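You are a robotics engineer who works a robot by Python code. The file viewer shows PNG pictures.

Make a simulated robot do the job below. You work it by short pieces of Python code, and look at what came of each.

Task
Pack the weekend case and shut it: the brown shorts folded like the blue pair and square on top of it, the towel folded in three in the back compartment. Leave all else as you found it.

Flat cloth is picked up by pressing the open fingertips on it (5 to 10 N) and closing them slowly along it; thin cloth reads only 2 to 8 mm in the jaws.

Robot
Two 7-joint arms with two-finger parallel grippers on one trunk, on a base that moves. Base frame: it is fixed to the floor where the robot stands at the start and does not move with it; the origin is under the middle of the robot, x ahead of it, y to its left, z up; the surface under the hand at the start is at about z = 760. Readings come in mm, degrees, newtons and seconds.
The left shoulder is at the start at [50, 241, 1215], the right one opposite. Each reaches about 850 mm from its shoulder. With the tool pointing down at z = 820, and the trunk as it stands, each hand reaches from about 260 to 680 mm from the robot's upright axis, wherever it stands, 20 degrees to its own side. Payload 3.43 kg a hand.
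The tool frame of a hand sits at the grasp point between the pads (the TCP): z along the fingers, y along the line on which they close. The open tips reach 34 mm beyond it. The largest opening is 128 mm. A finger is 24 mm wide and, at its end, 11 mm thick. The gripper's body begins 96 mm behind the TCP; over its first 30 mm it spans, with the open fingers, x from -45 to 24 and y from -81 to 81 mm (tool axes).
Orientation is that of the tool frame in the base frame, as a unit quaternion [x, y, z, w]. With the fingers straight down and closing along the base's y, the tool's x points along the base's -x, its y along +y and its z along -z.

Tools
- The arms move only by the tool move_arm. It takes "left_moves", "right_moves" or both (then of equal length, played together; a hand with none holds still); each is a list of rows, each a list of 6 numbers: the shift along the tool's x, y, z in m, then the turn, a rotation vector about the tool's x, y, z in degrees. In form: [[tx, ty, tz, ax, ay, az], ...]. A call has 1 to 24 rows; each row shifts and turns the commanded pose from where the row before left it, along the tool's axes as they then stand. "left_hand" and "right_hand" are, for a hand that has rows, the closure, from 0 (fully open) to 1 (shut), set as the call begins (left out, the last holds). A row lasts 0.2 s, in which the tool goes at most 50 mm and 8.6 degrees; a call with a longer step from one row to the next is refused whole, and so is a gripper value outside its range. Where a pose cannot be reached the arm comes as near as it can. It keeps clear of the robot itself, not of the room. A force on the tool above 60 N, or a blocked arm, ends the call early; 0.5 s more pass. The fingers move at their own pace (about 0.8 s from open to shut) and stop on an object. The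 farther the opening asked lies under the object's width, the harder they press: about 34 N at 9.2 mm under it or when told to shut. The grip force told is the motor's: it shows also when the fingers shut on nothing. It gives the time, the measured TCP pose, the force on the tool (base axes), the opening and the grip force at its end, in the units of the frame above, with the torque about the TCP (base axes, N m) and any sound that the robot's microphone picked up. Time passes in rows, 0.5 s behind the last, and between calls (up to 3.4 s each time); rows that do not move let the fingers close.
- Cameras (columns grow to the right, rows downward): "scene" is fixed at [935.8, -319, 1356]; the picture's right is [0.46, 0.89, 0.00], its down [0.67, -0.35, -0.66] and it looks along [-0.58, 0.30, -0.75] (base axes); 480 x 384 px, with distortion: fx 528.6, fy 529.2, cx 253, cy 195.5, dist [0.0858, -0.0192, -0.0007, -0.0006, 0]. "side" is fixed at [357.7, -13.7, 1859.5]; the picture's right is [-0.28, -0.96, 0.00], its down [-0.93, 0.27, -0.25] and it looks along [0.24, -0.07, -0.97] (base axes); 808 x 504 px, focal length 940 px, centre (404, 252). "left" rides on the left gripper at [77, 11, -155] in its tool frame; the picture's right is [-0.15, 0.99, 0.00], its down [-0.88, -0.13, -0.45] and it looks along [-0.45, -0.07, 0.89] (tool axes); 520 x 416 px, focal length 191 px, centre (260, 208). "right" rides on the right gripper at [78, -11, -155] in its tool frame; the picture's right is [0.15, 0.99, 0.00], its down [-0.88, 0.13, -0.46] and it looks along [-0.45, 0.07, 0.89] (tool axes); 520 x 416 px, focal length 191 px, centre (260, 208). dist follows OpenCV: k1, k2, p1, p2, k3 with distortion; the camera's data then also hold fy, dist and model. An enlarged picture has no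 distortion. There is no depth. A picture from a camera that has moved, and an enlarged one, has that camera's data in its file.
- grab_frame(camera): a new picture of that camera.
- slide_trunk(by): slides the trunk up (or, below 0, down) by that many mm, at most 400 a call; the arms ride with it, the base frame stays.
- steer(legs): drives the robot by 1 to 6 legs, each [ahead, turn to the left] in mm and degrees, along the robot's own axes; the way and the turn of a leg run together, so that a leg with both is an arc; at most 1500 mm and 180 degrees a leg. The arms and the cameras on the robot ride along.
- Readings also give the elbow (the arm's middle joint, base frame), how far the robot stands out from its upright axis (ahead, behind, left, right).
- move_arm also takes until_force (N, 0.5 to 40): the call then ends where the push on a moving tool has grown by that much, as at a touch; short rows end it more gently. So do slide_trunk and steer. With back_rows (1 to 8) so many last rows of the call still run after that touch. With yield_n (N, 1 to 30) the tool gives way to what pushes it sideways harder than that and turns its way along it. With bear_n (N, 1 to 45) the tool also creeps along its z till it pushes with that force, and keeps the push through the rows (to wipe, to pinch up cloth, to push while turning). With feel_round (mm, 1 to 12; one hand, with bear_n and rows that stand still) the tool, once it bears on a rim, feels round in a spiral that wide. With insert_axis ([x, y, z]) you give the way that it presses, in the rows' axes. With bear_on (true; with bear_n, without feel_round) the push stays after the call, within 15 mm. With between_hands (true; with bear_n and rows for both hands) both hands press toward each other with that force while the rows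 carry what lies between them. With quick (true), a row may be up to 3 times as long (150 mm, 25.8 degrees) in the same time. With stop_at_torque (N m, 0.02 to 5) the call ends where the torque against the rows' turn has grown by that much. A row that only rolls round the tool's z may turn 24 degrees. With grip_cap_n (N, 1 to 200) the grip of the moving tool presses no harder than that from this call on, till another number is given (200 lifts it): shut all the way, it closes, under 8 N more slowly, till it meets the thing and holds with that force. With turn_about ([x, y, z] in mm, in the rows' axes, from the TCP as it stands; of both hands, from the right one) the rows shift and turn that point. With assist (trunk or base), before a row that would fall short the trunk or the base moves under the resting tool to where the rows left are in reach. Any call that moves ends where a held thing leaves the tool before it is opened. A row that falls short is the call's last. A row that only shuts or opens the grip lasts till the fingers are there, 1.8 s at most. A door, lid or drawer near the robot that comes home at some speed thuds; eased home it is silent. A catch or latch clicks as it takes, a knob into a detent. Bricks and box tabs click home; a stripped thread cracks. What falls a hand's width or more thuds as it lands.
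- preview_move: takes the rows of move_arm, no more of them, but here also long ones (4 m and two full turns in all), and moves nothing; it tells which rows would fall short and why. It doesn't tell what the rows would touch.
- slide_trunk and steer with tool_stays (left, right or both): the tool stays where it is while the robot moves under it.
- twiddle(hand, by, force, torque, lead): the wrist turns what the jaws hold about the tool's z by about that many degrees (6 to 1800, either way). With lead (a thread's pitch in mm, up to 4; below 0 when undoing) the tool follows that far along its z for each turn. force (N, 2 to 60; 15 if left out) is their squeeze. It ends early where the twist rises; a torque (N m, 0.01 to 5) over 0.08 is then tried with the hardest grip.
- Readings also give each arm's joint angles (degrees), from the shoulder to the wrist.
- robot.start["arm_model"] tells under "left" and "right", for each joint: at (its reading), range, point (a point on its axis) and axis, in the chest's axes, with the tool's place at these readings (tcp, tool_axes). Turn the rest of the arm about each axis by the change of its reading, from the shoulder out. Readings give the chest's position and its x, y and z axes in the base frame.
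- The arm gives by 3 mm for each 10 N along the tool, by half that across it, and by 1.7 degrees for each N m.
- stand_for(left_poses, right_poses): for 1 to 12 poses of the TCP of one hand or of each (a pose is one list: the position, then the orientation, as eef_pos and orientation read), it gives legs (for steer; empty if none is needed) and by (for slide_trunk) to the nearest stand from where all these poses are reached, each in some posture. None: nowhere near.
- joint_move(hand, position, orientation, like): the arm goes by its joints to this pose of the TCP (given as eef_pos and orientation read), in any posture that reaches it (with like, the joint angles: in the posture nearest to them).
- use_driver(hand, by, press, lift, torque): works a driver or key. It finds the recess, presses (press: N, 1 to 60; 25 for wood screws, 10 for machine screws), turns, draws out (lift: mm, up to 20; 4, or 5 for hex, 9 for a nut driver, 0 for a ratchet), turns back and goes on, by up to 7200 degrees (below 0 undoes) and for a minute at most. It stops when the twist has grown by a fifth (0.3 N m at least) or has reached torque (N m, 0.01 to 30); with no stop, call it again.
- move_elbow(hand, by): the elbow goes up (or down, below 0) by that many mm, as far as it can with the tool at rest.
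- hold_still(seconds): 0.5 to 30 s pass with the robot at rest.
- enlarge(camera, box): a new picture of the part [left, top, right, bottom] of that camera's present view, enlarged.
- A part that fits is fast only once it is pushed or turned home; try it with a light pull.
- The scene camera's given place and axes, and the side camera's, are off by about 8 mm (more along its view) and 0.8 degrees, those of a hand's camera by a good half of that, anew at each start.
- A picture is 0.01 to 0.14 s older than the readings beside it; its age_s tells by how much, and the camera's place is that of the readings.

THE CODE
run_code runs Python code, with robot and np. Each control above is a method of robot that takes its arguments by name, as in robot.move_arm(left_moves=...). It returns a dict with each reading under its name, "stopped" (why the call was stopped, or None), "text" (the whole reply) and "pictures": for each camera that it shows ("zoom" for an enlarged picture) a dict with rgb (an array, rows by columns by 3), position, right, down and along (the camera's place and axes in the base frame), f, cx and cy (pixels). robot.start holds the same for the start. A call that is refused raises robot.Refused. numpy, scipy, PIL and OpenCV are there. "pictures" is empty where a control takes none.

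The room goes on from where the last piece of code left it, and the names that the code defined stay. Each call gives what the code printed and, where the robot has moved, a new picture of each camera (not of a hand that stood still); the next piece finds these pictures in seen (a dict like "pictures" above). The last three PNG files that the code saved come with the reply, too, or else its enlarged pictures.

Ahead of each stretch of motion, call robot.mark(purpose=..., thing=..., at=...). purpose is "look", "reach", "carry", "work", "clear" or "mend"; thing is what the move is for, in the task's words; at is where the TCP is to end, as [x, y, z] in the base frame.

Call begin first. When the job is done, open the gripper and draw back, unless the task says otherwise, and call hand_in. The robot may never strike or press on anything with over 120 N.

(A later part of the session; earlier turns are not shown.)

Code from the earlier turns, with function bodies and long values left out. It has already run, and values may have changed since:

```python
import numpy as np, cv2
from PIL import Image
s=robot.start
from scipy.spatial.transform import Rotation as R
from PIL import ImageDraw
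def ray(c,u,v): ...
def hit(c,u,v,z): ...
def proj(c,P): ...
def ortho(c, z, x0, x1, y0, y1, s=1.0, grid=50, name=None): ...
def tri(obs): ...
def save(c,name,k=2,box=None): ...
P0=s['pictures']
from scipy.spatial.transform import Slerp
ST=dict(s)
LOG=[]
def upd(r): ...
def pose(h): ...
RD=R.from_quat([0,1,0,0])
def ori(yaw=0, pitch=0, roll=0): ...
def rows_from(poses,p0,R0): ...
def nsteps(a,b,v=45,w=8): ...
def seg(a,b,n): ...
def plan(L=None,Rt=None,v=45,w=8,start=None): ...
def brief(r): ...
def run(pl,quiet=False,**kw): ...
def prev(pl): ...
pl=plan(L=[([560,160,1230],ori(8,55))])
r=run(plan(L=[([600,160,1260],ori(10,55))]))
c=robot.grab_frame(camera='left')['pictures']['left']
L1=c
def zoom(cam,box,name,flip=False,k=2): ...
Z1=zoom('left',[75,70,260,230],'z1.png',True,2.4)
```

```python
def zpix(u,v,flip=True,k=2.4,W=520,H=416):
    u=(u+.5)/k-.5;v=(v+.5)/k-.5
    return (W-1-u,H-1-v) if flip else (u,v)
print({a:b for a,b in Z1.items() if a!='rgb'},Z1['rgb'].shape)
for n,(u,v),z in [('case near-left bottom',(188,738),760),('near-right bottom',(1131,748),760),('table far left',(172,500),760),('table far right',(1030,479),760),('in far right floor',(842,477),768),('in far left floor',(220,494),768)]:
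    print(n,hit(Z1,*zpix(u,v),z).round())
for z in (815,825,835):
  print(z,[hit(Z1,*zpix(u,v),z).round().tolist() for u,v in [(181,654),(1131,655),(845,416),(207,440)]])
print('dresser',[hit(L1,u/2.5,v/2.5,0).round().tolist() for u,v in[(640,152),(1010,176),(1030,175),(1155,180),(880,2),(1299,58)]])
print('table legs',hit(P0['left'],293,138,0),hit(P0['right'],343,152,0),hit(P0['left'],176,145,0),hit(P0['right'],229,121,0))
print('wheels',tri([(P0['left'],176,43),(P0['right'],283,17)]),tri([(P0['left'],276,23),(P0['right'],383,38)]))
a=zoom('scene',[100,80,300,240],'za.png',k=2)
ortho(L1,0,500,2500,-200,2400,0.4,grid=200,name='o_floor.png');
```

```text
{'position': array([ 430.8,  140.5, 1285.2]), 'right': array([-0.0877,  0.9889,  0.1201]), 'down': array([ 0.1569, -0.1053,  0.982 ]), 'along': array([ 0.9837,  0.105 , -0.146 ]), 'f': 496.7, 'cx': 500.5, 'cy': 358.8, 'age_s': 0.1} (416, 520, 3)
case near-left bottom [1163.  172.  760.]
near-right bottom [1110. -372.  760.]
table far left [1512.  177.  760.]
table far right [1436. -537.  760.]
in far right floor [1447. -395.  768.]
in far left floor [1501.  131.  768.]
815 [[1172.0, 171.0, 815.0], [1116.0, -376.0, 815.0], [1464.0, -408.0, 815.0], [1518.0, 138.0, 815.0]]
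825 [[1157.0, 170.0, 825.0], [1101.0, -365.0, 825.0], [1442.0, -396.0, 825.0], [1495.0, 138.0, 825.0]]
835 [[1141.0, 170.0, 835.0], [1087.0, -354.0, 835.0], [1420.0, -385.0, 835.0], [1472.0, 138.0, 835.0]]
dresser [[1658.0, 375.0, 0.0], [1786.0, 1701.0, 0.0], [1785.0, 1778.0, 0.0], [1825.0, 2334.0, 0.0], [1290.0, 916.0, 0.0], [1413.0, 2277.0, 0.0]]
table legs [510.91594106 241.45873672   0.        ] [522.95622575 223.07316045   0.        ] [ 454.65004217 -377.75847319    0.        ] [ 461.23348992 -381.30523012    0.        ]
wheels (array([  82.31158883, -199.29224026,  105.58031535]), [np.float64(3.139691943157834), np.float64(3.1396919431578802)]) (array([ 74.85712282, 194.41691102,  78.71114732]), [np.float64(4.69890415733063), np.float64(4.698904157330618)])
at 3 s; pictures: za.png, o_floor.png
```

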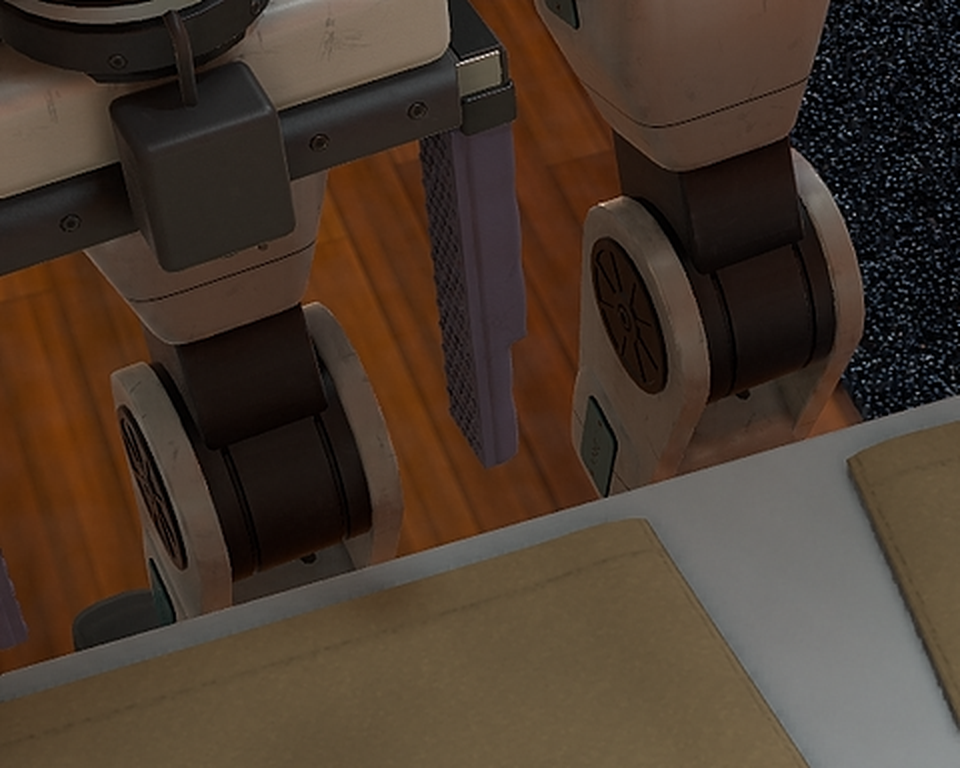

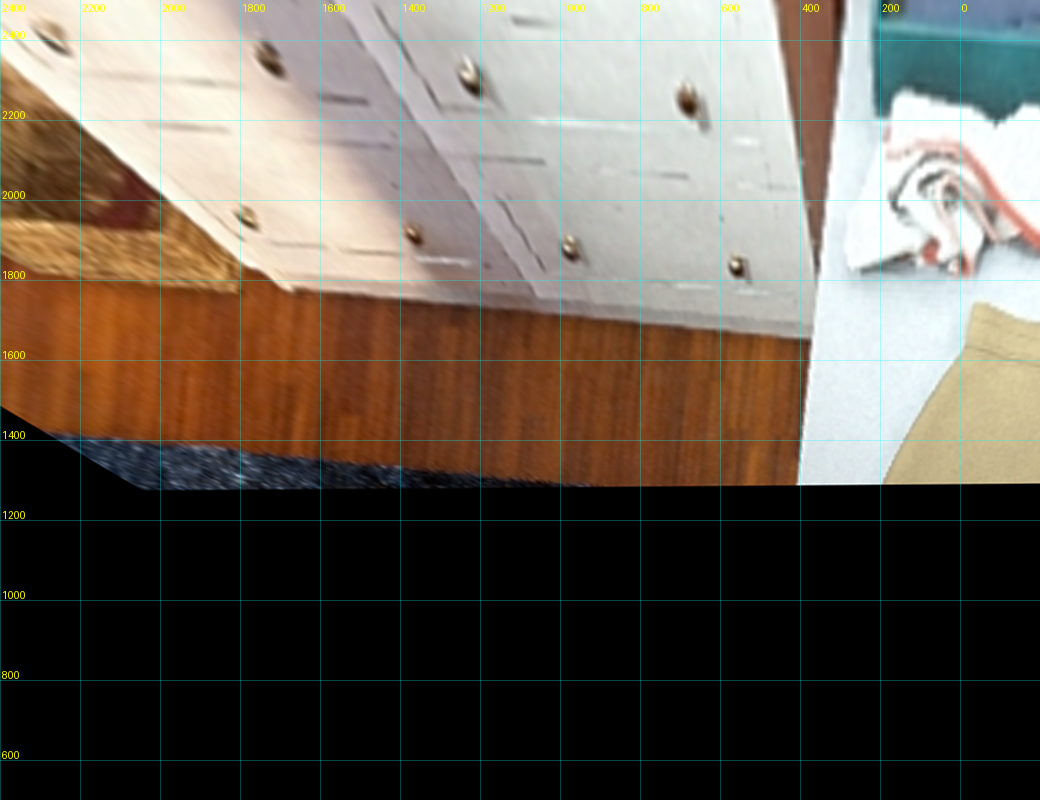

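```python
ims=[]
for c in (P0['left'],P0['right'],P0['scene'],L1):
    ortho(c,0,-900,2000,-700,2000,0.22,grid=200,name='tmp.png'); ims.append(np.array(Image.open('tmp.png')))
Image.fromarray(np.vstack([np.hstack(ims[:2]),np.hstack(ims[2:])])).save('floor.png')
Zb=zoom('left',[168,118,238,158],'z3.png',True,2.4)
```

```text
at 3 s; pictures: tmp.png, floor.png, z3.png
```

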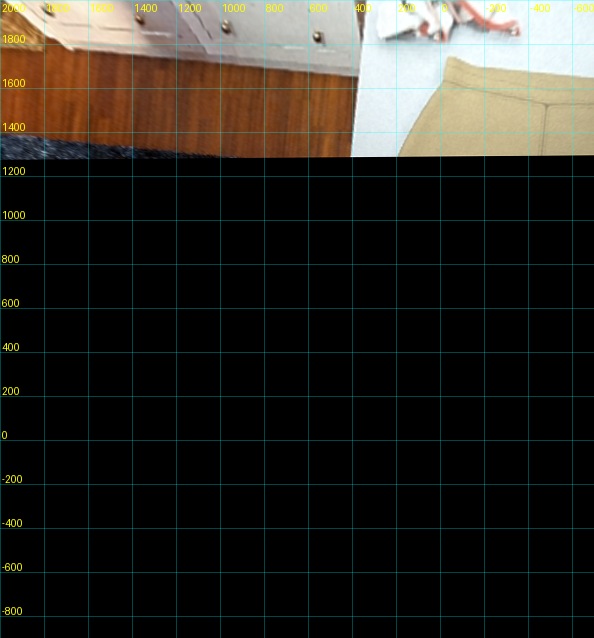

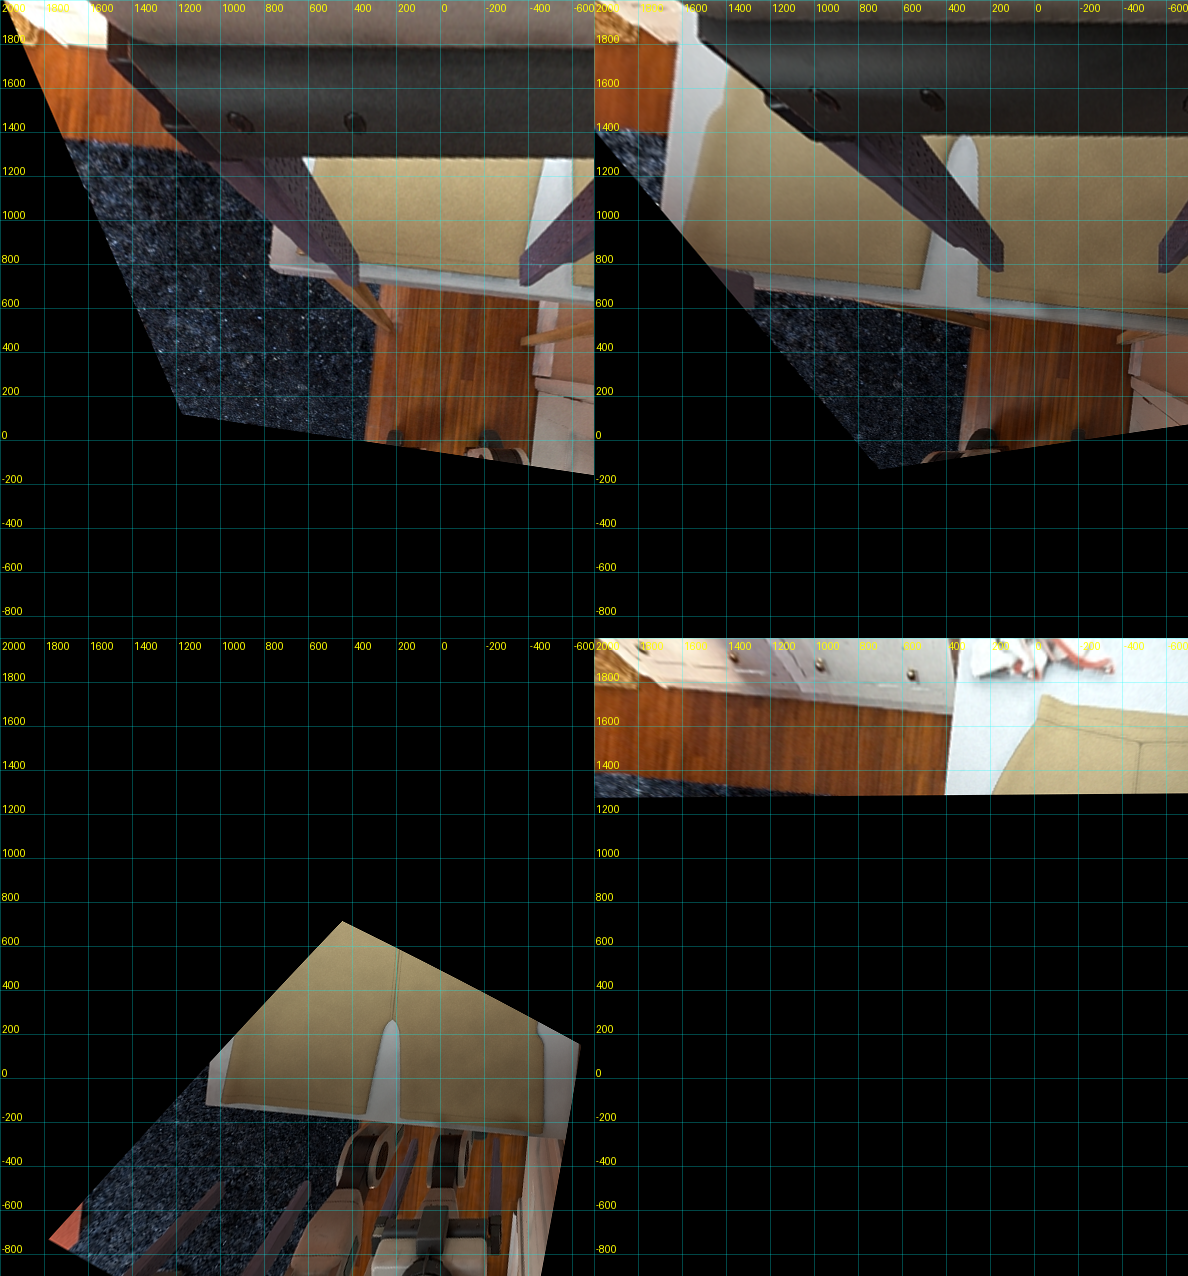

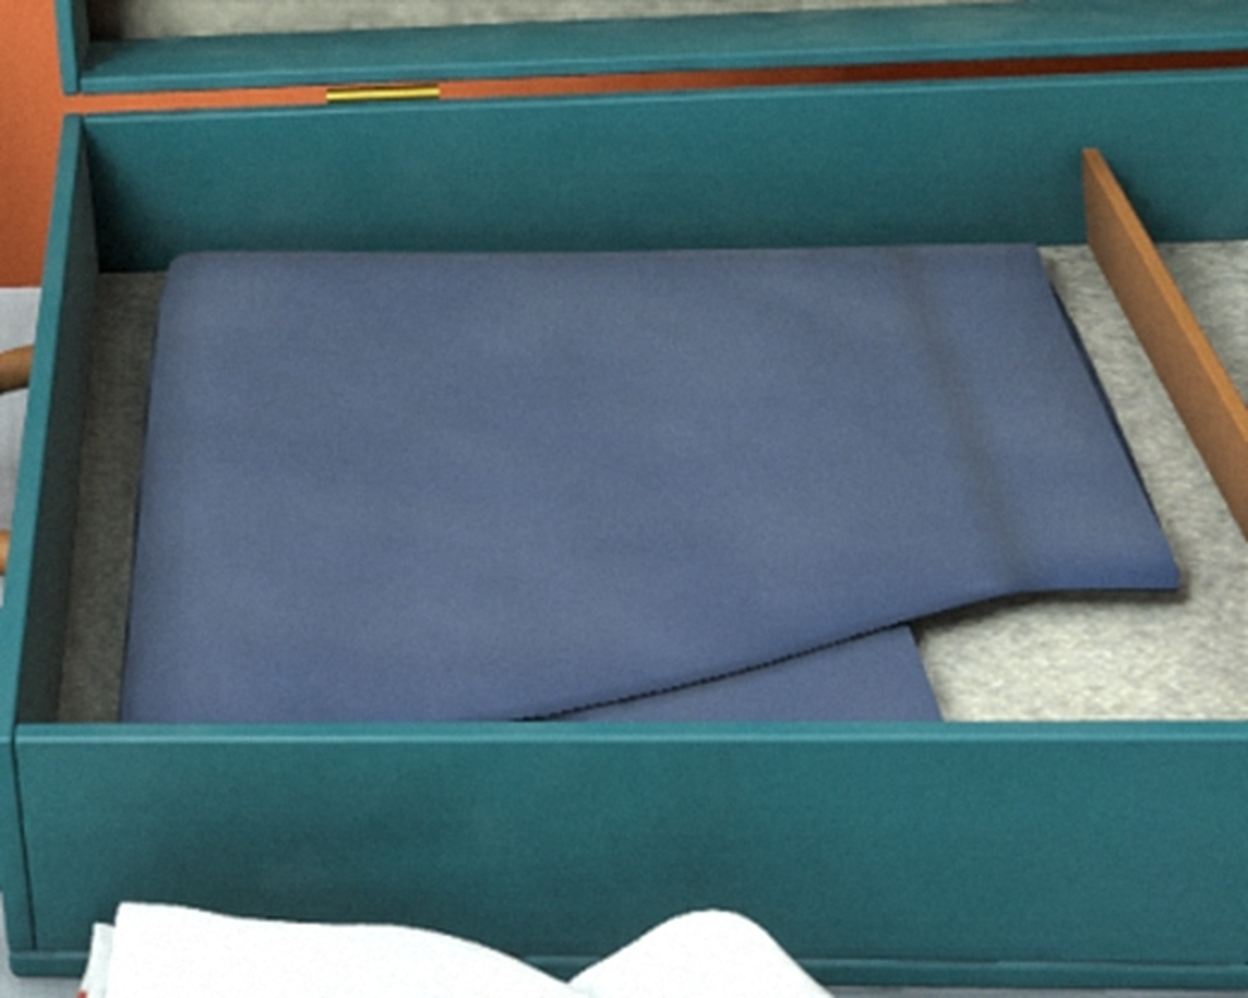

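```python
for z in (772,780):
  print(z,[hit(Zb,*zpix(u,v),z).round().tolist() for u,v in [(170,255),(1036,246),(1178,585),(1015,592),(122,718),(520,718),(908,626),(941,718)]])
a=zoom('right',[310,160,400,232],'za.png',k=2)
a=zoom('left',[130,40,215,90],'zb.png',True,k=2)
a=zoom('scene',[20,220,120,300],'zc.png',k=2)
```

```text
772 [[1503.0, 109.0, 772.0], [1465.0, -156.0, 772.0], [1273.0, -131.0, 772.0], [1275.0, -91.0, 772.0], [1243.0, 141.0, 772.0], [1232.0, 42.0, 772.0], [1262.0, -60.0, 772.0], [1222.0, -57.0, 772.0]]
780 [[1486.0, 110.0, 780.0], [1449.0, -151.0, 780.0], [1260.0, -127.0, 780.0], [1261.0, -87.0, 780.0], [1230.0, 141.0, 780.0], [1220.0, 44.0, 780.0], [1249.0, -57.0, 780.0], [1210.0, -54.0, 780.0]]
at 3 s; pictures: za.png, zb.png, zc.png
```

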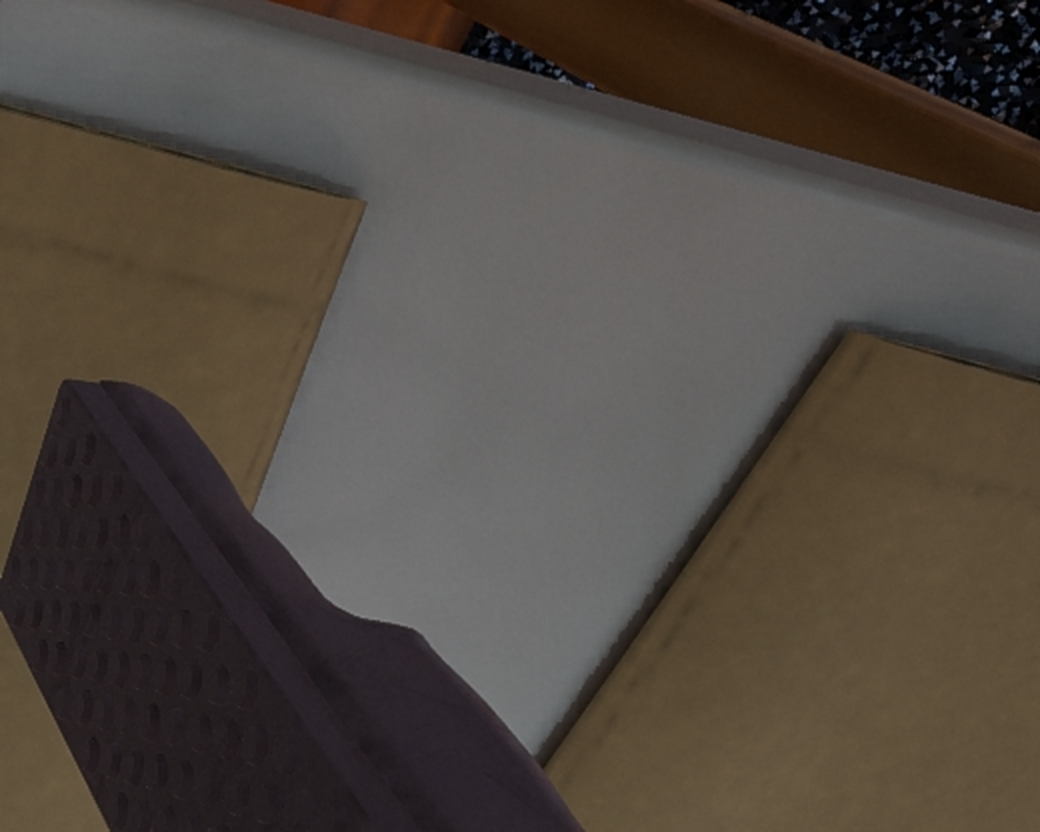

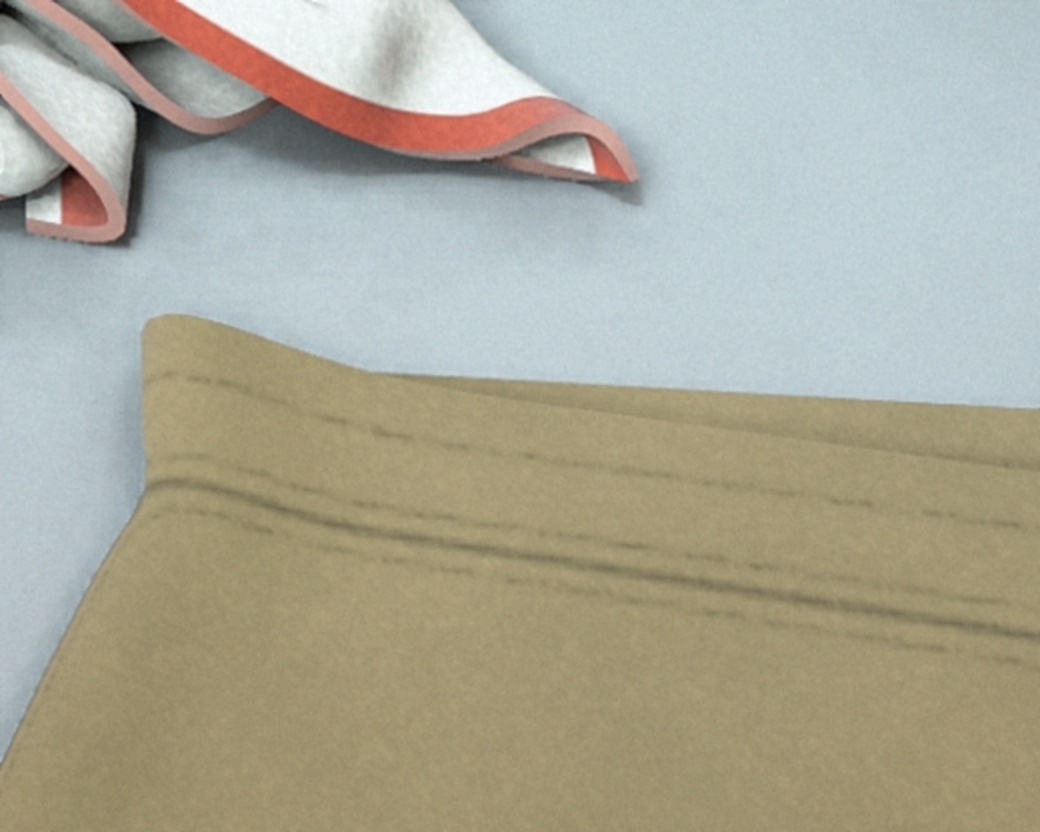

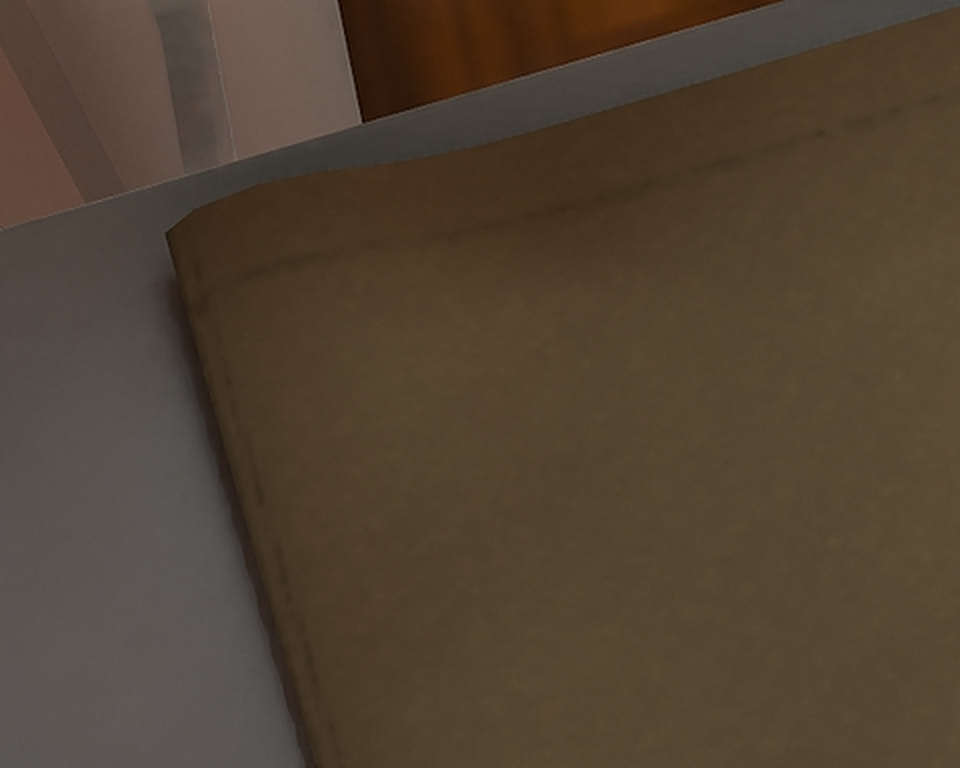

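```python
c=P0['side']
A=hit(c,125.5,470,760);B=hit(c,80.5,0,760)
print(A,B,np.degrees(np.arctan2(*(B-A)[1::-1])))
TH=-5.8; TO=np.array([474.,284.])
def setframe():
    global eU,eV
    eU=np.array([np.cos(np.radians(TH)),np.sin(np.radians(TH))]); eV=np.array([eU[1],-eU[0]])
setframe()
def W(U,V,z): 
    q=TO+U*eU+V*eV; return np.array([q[0],q[1],z])
def T(p):
    q=np.asarray(p,float)[:2]-TO; return np.array([q@eU,q@eV]+([p[2]] if len(p)>2 else []))
for n,(u,v) in dict(wl=(211,53),wr=(513,8),wc=(371,75),crotch=(400,247),hl=(155,449),hli=(398,408),hri=(457,397),kl=(163,287),kr=(630,205)).items(): print(n,T(hit(c,u,v,765)).round())
def sim_legs(legs,st=None):
    x,y,h=st if st is not None else ST['robot x, y, heading']; out=[]
    for d,a in legs:
        for i in range(20):
            h+=a/40; x+=d/20*np.cos(np.radians(h)); y+=d/20*np.sin(np.radians(h)); h+=a/40; out.append((x,y,h))
    return np.array(out)
from scipy.optimize import least_squares
g=W(250,-400,0)
f=lambda p: sim_legs([[120,80],[p[0],0],[p[1],-175.8]])[-1][:2]-g[:2]
sol=least_squares(f,[600,700]).x; print(sol,g)
robot.mark(purpose='reach',thing='brown shorts (drive to the long side of the table)',at=W(470,180,800).round().tolist())
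r=upd(robot.steer(legs=[[120,80]])); brief(r)
c=robot.grab_frame(camera='left')['pictures']['left']; Image.fromarray(c['rgb']).rotate(180).resize((1040,832)).save('l2.png')
```

```text
[472.75540201 283.34751599 760.        ] [1072.18477158  216.92466421  760.        ] -6.323157051275552
wl [494. 164. 765.]
wr [488. 555. 765.]
wc [428. 359. 765.]
crotch [200. 355. 765.]
hl [ 16.  38. 765.]
hli [ 12. 319. 765.]
hri [ 12. 388. 765.]
kl [202.  69. 765.]
kr [202. 640. 765.]
[671.52029935 871.07811961] [763.14269608 656.68820924   0.        ]
t=7.0 stopped=None
left: p=[32.3, 689.9, 1259.3] q=[-0.627, 0.628, 0.325, 0.326] F=[1.2, -1.3, 1.8] w=127.9 g=0.0 el=[-244.0, 447.0, 1288.0] j=[104.3, 32.2, -74.4, 101.0, -127.5, 96.3, -109.9]
right: p=[390.6, 496.0, 872.9] q=[-0.642, 0.767, 0.0, 0.0] F=[0.9, 0.6, 1.6] w=127.9 g=0.1 el=[485.0, 234.0, 995.0] j=[35.9, 25.4, -29.2, 96.7, 40.6, -115.2, 32.6]
base=[85.2, 70.3, 79.9] chest=[85.1, 70.8, 1215.1] out=[650.0, 280.0, 460.0, 440.0]
at 7 s; pictures: scene, right, left, side, l2.png
```

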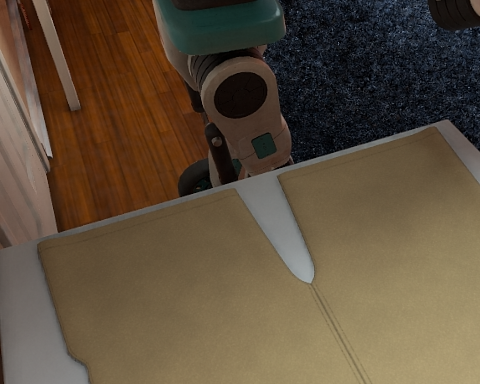

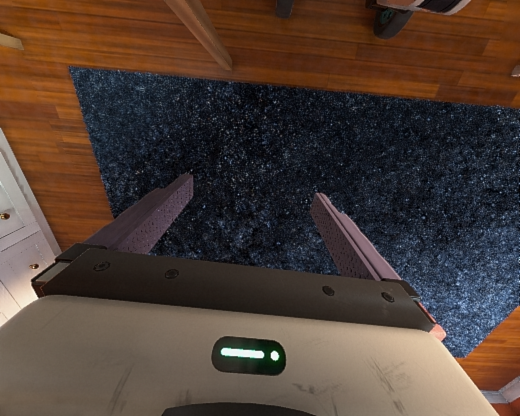

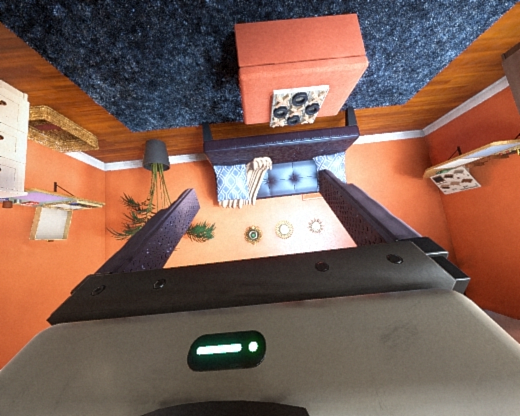

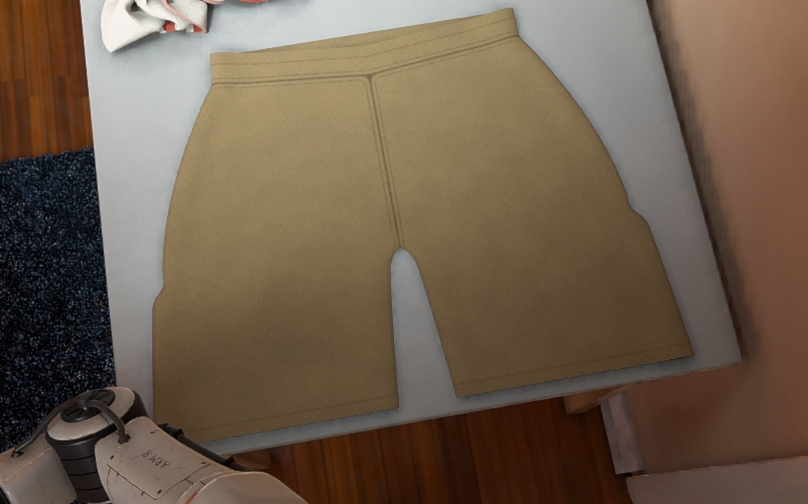

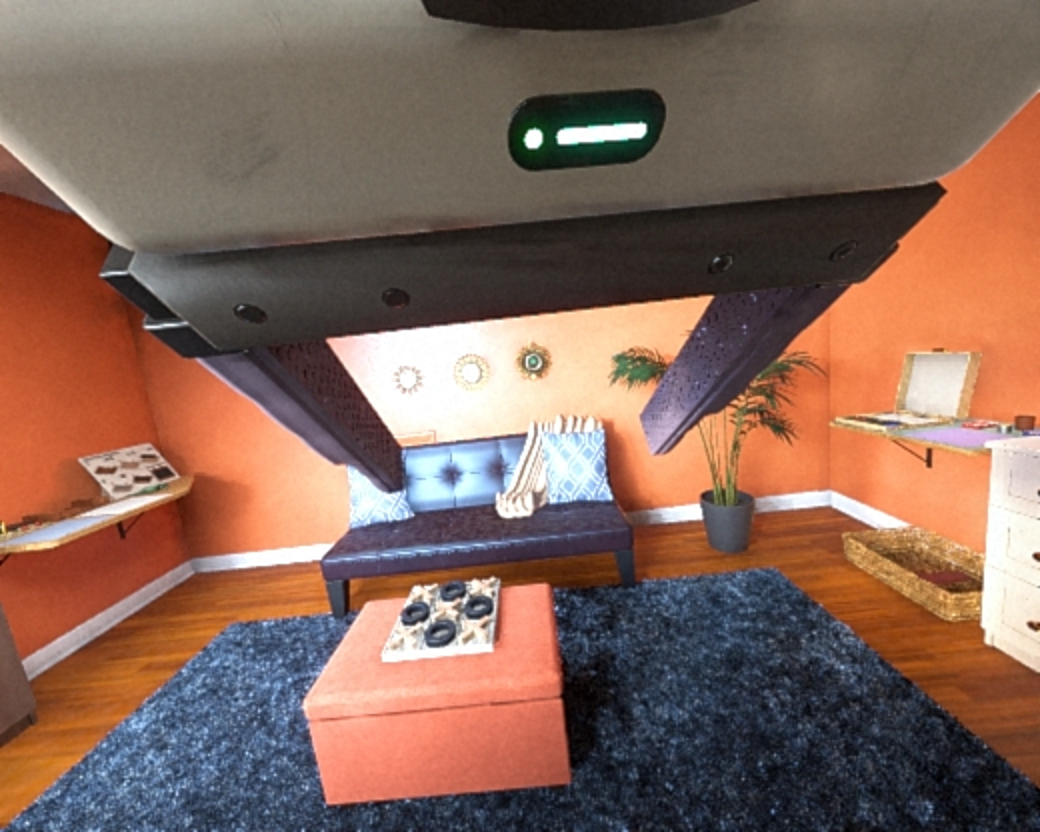

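```python
L2=c; S_ref=seen['side']; SC_ref=seen['scene']; R2=seen['right']
print([hit(L2,u,v,0).round().tolist() for u,v in[(235,24),(357,14)]])
print(T(hit(S_ref,693,356,765)).round(),T(hit(S_ref,740,361,760)).round())
print('leg',T(hit(R2,227,68,0)).round(), 'far leg',T(hit(R2,22,45,0)).round())
g=W(250,-400,0)
f=lambda p: sim_legs([[p[0],0],[p[1],-175.7]])[-1][:2]-g[:2]
sol=least_squares(f,[600,700]).x; print(sol); pth=sim_legs([[sol[0],0],[sol[1],-175.7]]); print(pth[::4].round())
```

```text
[[105.0, 1502.0, 0.0], [-653.0, 1582.0, 0.0]]
[  9. 668. 765.] [ -6. 723. 760.]
leg [56. 29.  0.] far leg [917.  47.   0.]
[674.99317964 866.06217886]
[[ 91. 104.  80.]
 [115. 236.  80.]
 [138. 369.  80.]
 [162. 502.  80.]
 [186. 635.  80.]
 [214. 777.  71.]
 [316. 914.  36.]
 [478. 968.   1.]
 [641. 919. -34.]
 [747. 785. -69.]]
at 7 s; pictures: none, as the robot has not moved
```

```python
r=upd(robot.steer(legs=[[675,0],[866,-175.7]])); brief(r); print(T(r['robot x, y, heading'][:2]))
```

```text
t=17.9 stopped=None
left: p=[878.8, 56.9, 1259.5] q=[0.599, 0.655, -0.31, 0.339] F=[-2.3, 2.2, 1.2] w=127.9 g=0.1 el=[1133.0, 324.0, 1288.0] j=[104.4, 32.1, -74.4, 100.9, -127.4, 96.3, -109.9]
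right: p=[505.1, 218.7, 872.9] q=[0.737, 0.676, 0.0, 0.0] F=[-1.1, -0.5, 0.9] w=127.9 g=0.1 el=[388.0, 471.0, 995.0] j=[35.9, 25.3, -29.2, 96.7, 40.6, -115.2, 32.6]
base=[771.2, 668.1, -94.7] chest=[771.8, 669.2, 1215.1] out=[650.0, 280.0, 460.0, 440.0]
cut short: leg 2
[ 256.86282292 -412.16761178]
at 18 s; pictures: scene, right, left, side
```

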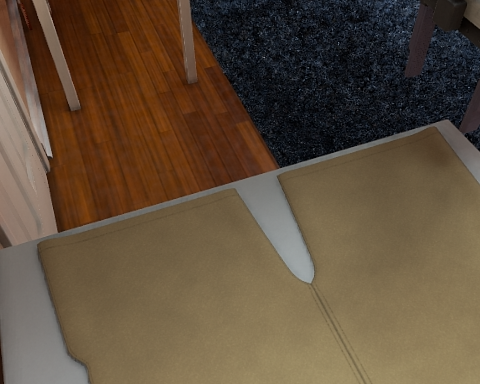

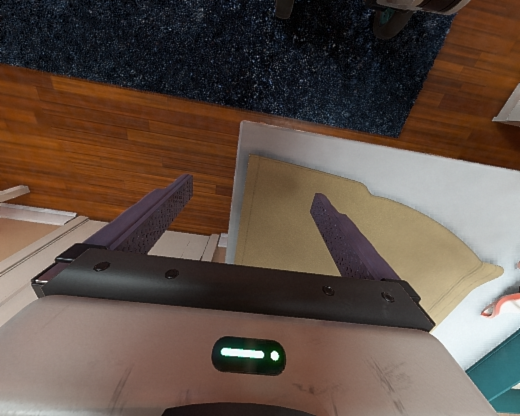

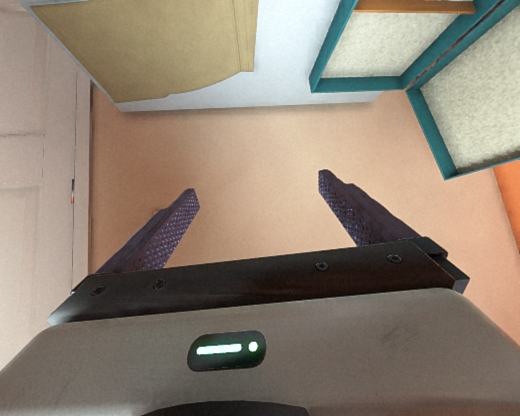

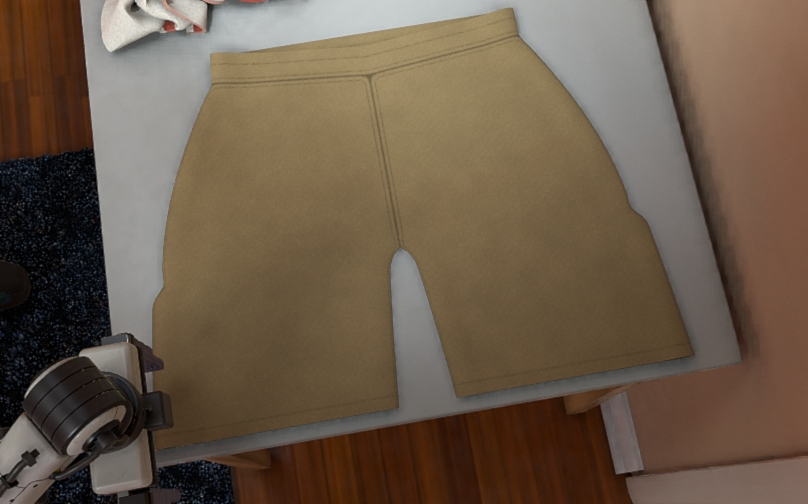

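```python
L3=seen['left']; R3=seen['right']; S3=seen['side']; SC3=seen['scene']
HV=TH-90
def oT(yaw=0,pitch=0,roll=0): return ori(HV+yaw,pitch,roll)
pl=plan(L=[(W(480,170,1120),oT(0,8))]); prev(pl)
robot.mark(purpose='reach',thing='brown shorts (waist corner)',at=W(470,180,800).round().tolist())
r=run(pl)
L4=robot.grab_frame(camera='left')['pictures']['left']; Image.fromarray(L4['rgb']).rotate(180).resize((1300,1040),Image.LANCZOS).save('l4.png')
```

```text
every row is in reach
t=20.0 stopped=None
left: p=[934.4, 66.2, 1120.9] q=[0.741, 0.667, -0.054, 0.047] F=[-1.0, 0.2, 1.3] w=127.9 g=0.0 el=[1123.0, 313.0, 1251.0] j=[96.2, 30.3, -73.4, 69.9, -96.9, 103.9, -142.5]
right: p=[505.1, 219.1, 873.0] q=[0.737, 0.676, 0.0, 0.0] F=[-1.3, -0.3, 1.4] w=127.9 g=0.1 el=[388.0, 471.0, 995.0] j=[35.9, 25.3, -29.2, 96.7, 40.5, -115.2, 32.6]
base=[771.2, 668.1, -94.7] chest=[771.9, 669.6, 1215.1] out=[620.0, 280.0, 450.0, 440.0]
left joints allow a turn about the tool's z of: [30.0, -310.0]
at 20 s; pictures: scene, left, side, l4.png
```

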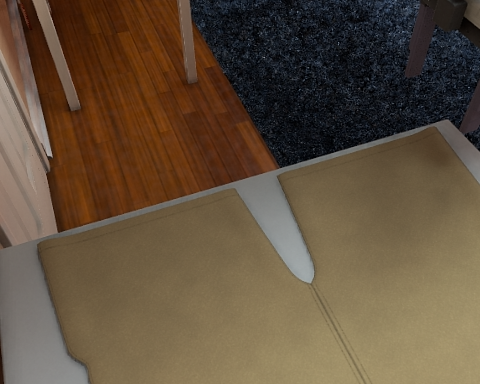

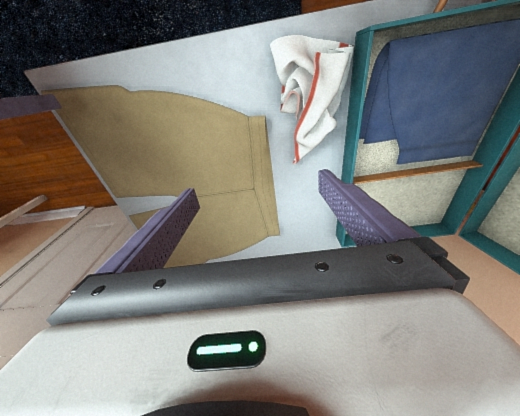

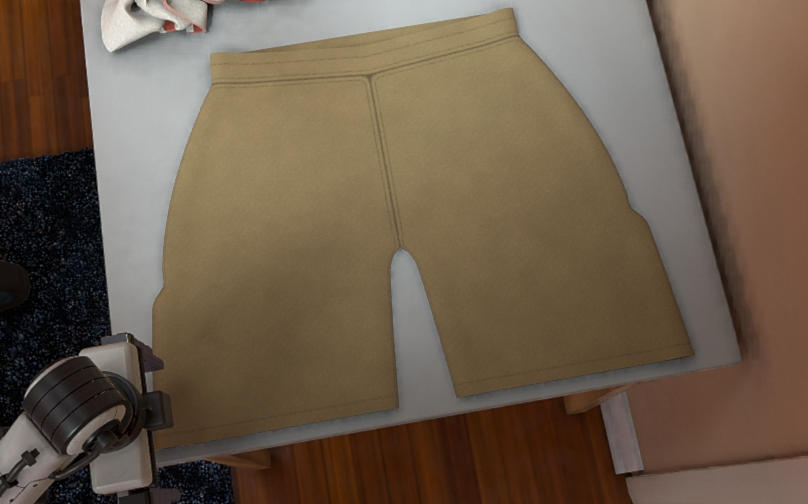

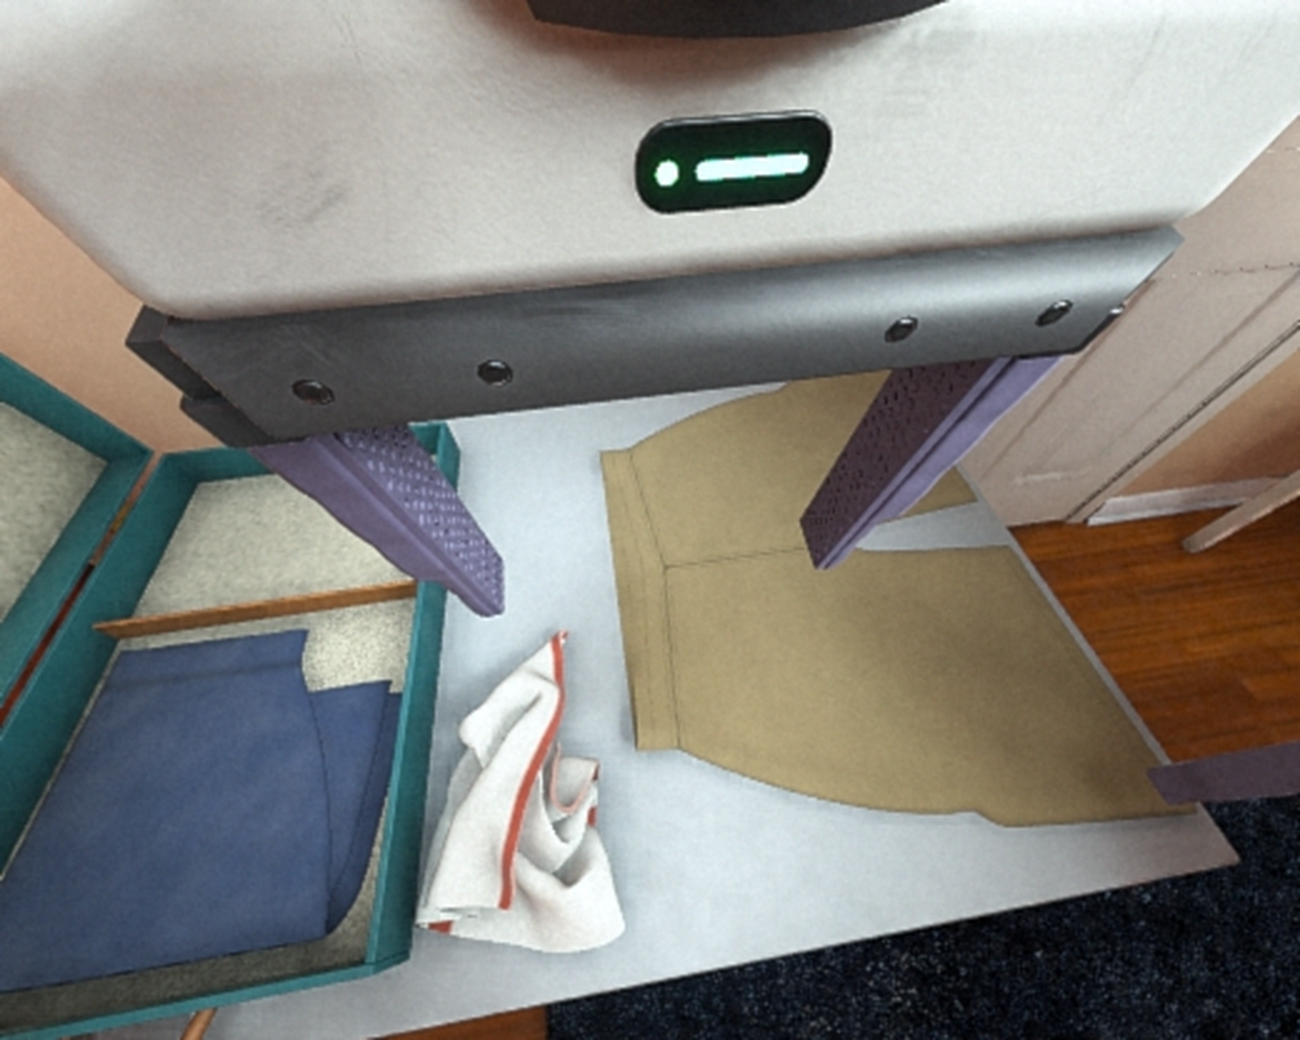

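```python
def orthoT(c,z,U0,U1,V0,V1,s=1.0,grid=50,name=None,pts=None):
    # picture as the robot sees it from the long side: up=+V, left=+U
    Vs=np.arange(V1,V0,-1/s); Us=np.arange(U1,U0,-1/s)
    VV,UU=np.meshgrid(Vs,Us,indexing='ij')
    X=TO[0]+UU*eU[0]+VV*eV[0]; Y=TO[1]+UU*eU[1]+VV*eV[1]
    uv=proj(c,np.stack([X,Y,np.full_like(X,z)],-1)).astype(np.float32)
    raw=cv2.remap(c['rgb'],uv[...,0],uv[...,1],cv2.INTER_CUBIC)
    I=Image.fromarray(raw); d=ImageDraw.Draw(I,'RGBA')
    if grid:
        for x in range(int(np.ceil(V0/grid)*grid),int(V1)+1,grid):
            r=(V1-x)*s; d.line([(0,r),(I.width,r)],fill=(0,255,255,60)); d.text((2,r-11),f'V{x}',fill=(255,0,0,255))
        for y in range(int(np.ceil(U0/grid)*grid),int(U1)+1,grid):
            cc=(U1-y)*s; d.line([(cc,0),(cc,I.height)],fill=(0,255,255,60)); d.text((cc+2,2),f'U{y}',fill=(255,0,0,255))
    for p in (pts or []):
        cc=(U1-p[0])*s; r=(V1-p[1])*s; d.ellipse([cc-3,r-3,cc+3,r+3],outline=(255,0,255,255))
    if name: I.save(name)
    return I
ZB4=zoom('left',[335,0,520,185],'z1.png',True,2.4)
ZT4=zoom('left',[235,25,375,170],'z2.png',True,2.4)
orthoT(L4,770,-50,1100,-30,730,1.2,name='o.png');
```

```text
at 20 s; pictures: z1.png, z2.png, o.png
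```

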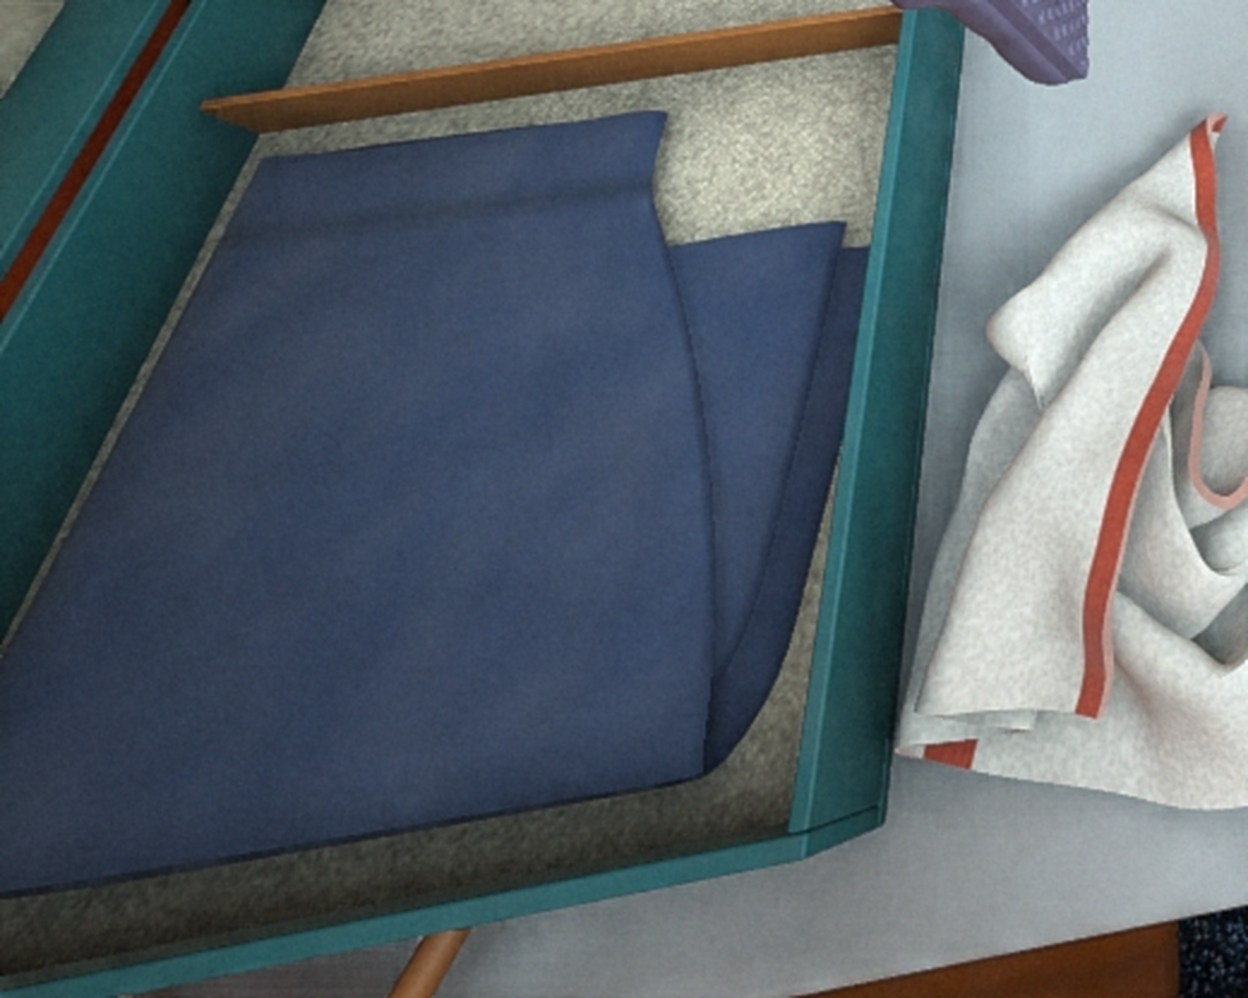

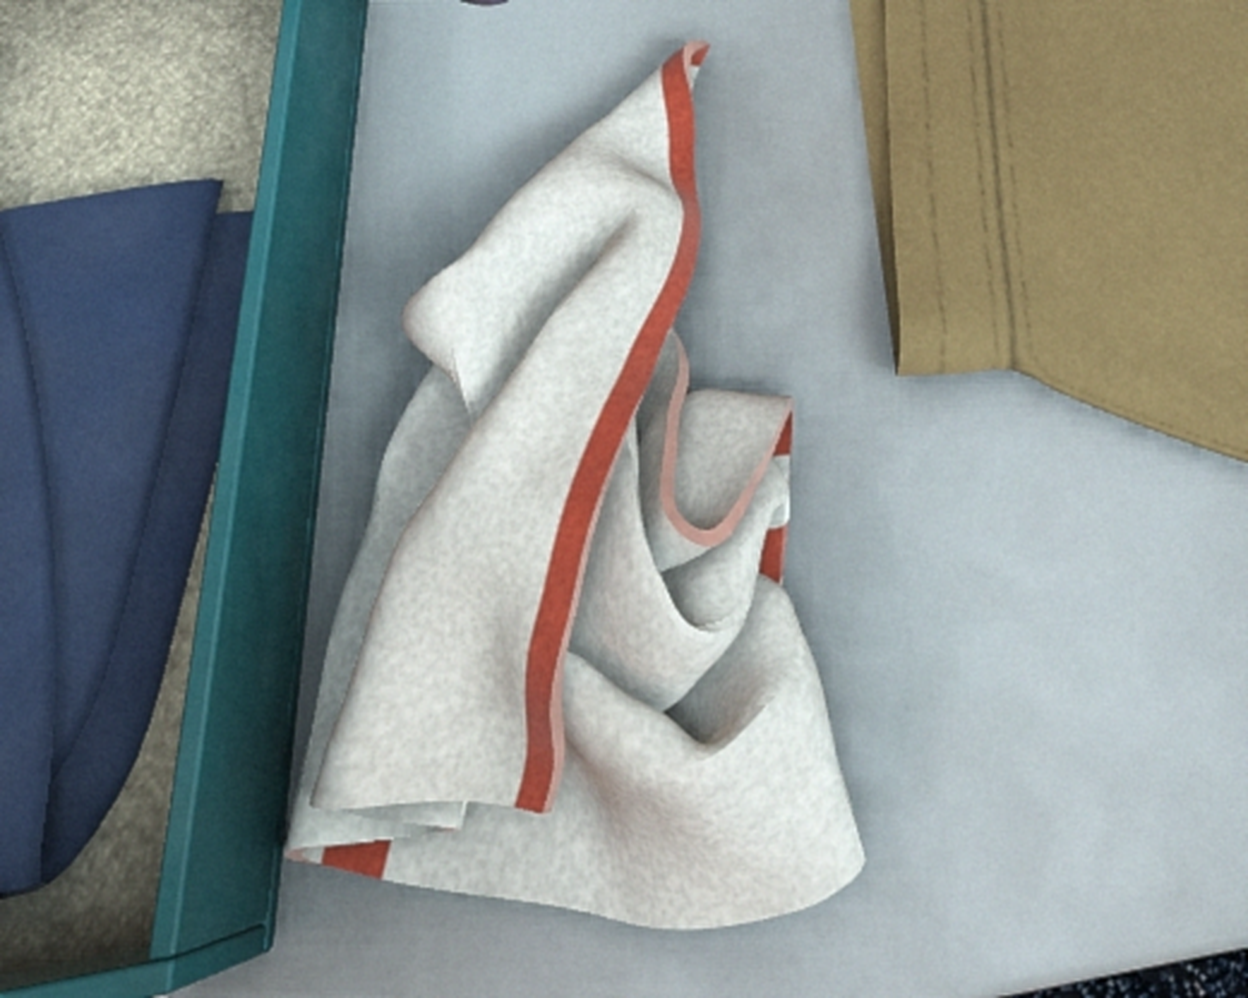

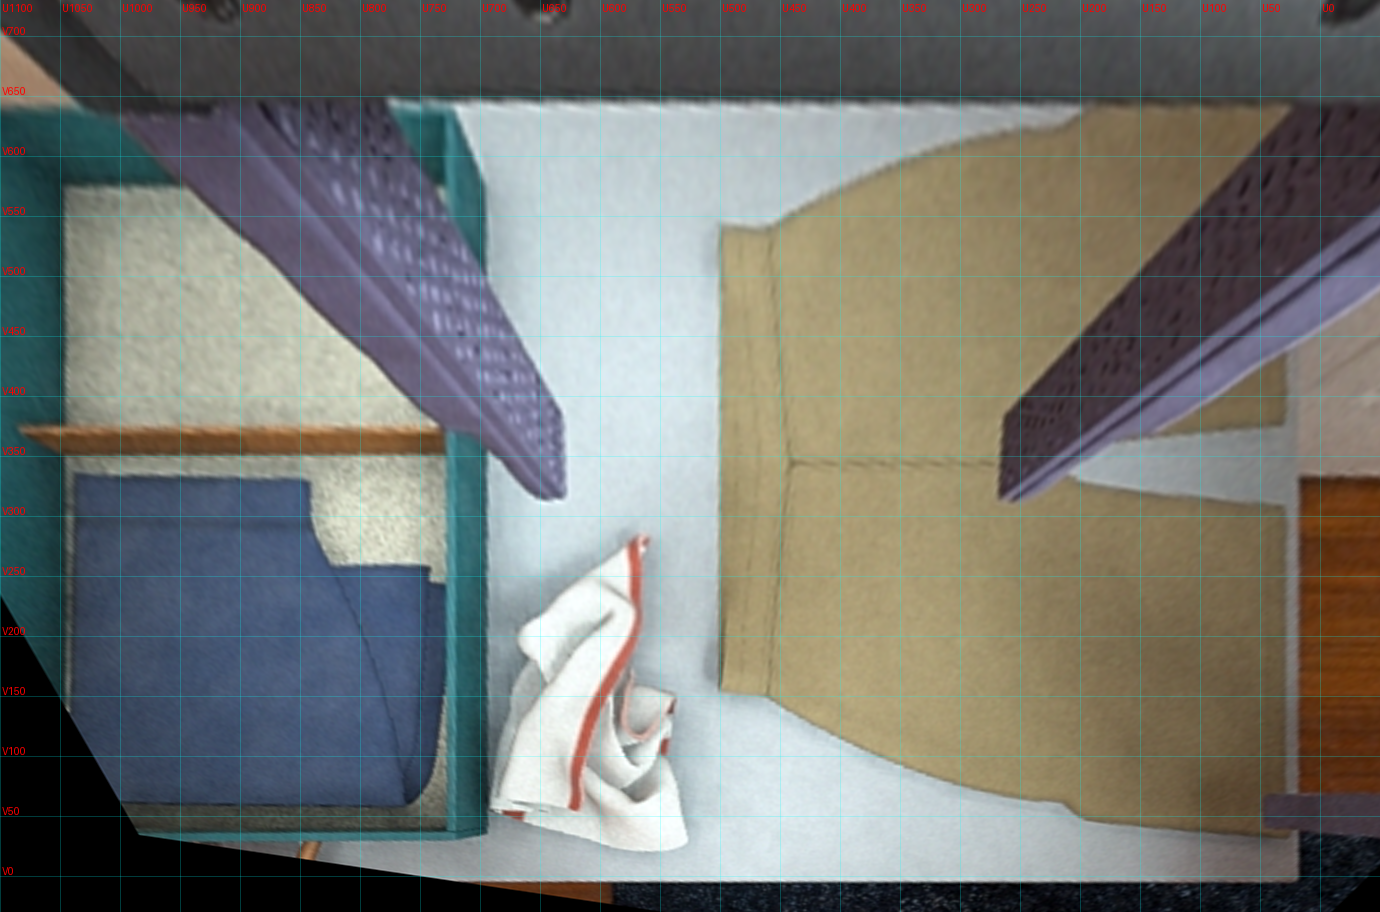

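```python
LM=dict(wl=(494,164),wr=(488,555),wc=(428,359),crotch=(200,355),hl=(16,38),hli=(12,319),hri=(12,388),hr=(9,668),kl=(202,69),kr=(202,640),T1=(0,0),T2=(-6,723))
LZ={k:(760 if k[0]=='T' else 765) for k in LM}
views=dict(side=('side',S_ref),scene=('scene',SC_ref),l0=('left',P0['left']),l1=('left',L1),l3=('left',L3),l4=('left',L4),r0=('right',P0['right']),r3=('right',R3))
sheet=Image.new('RGB',(len(LM)*120,len(views)*120))
for i,(vn,(cn,c)) in enumerate(views.items()):
    for j,(k,(U,V)) in enumerate(LM.items()):
        I=orthoT(c,LZ[k],U-40,U+40,V-40,V+40,1.5,grid=0); d=ImageDraw.Draw(I); d.line([(55,60),(65,60)],fill='red'); d.line([(60,55),(60,65)],fill='red'); d.text((2,2),vn+' '+k,fill='yellow')
        sheet.paste(I,(j*120,i*120))
sheet.save('sheet.png')
```

```text
at 20 s; pictures: sheet.png
```

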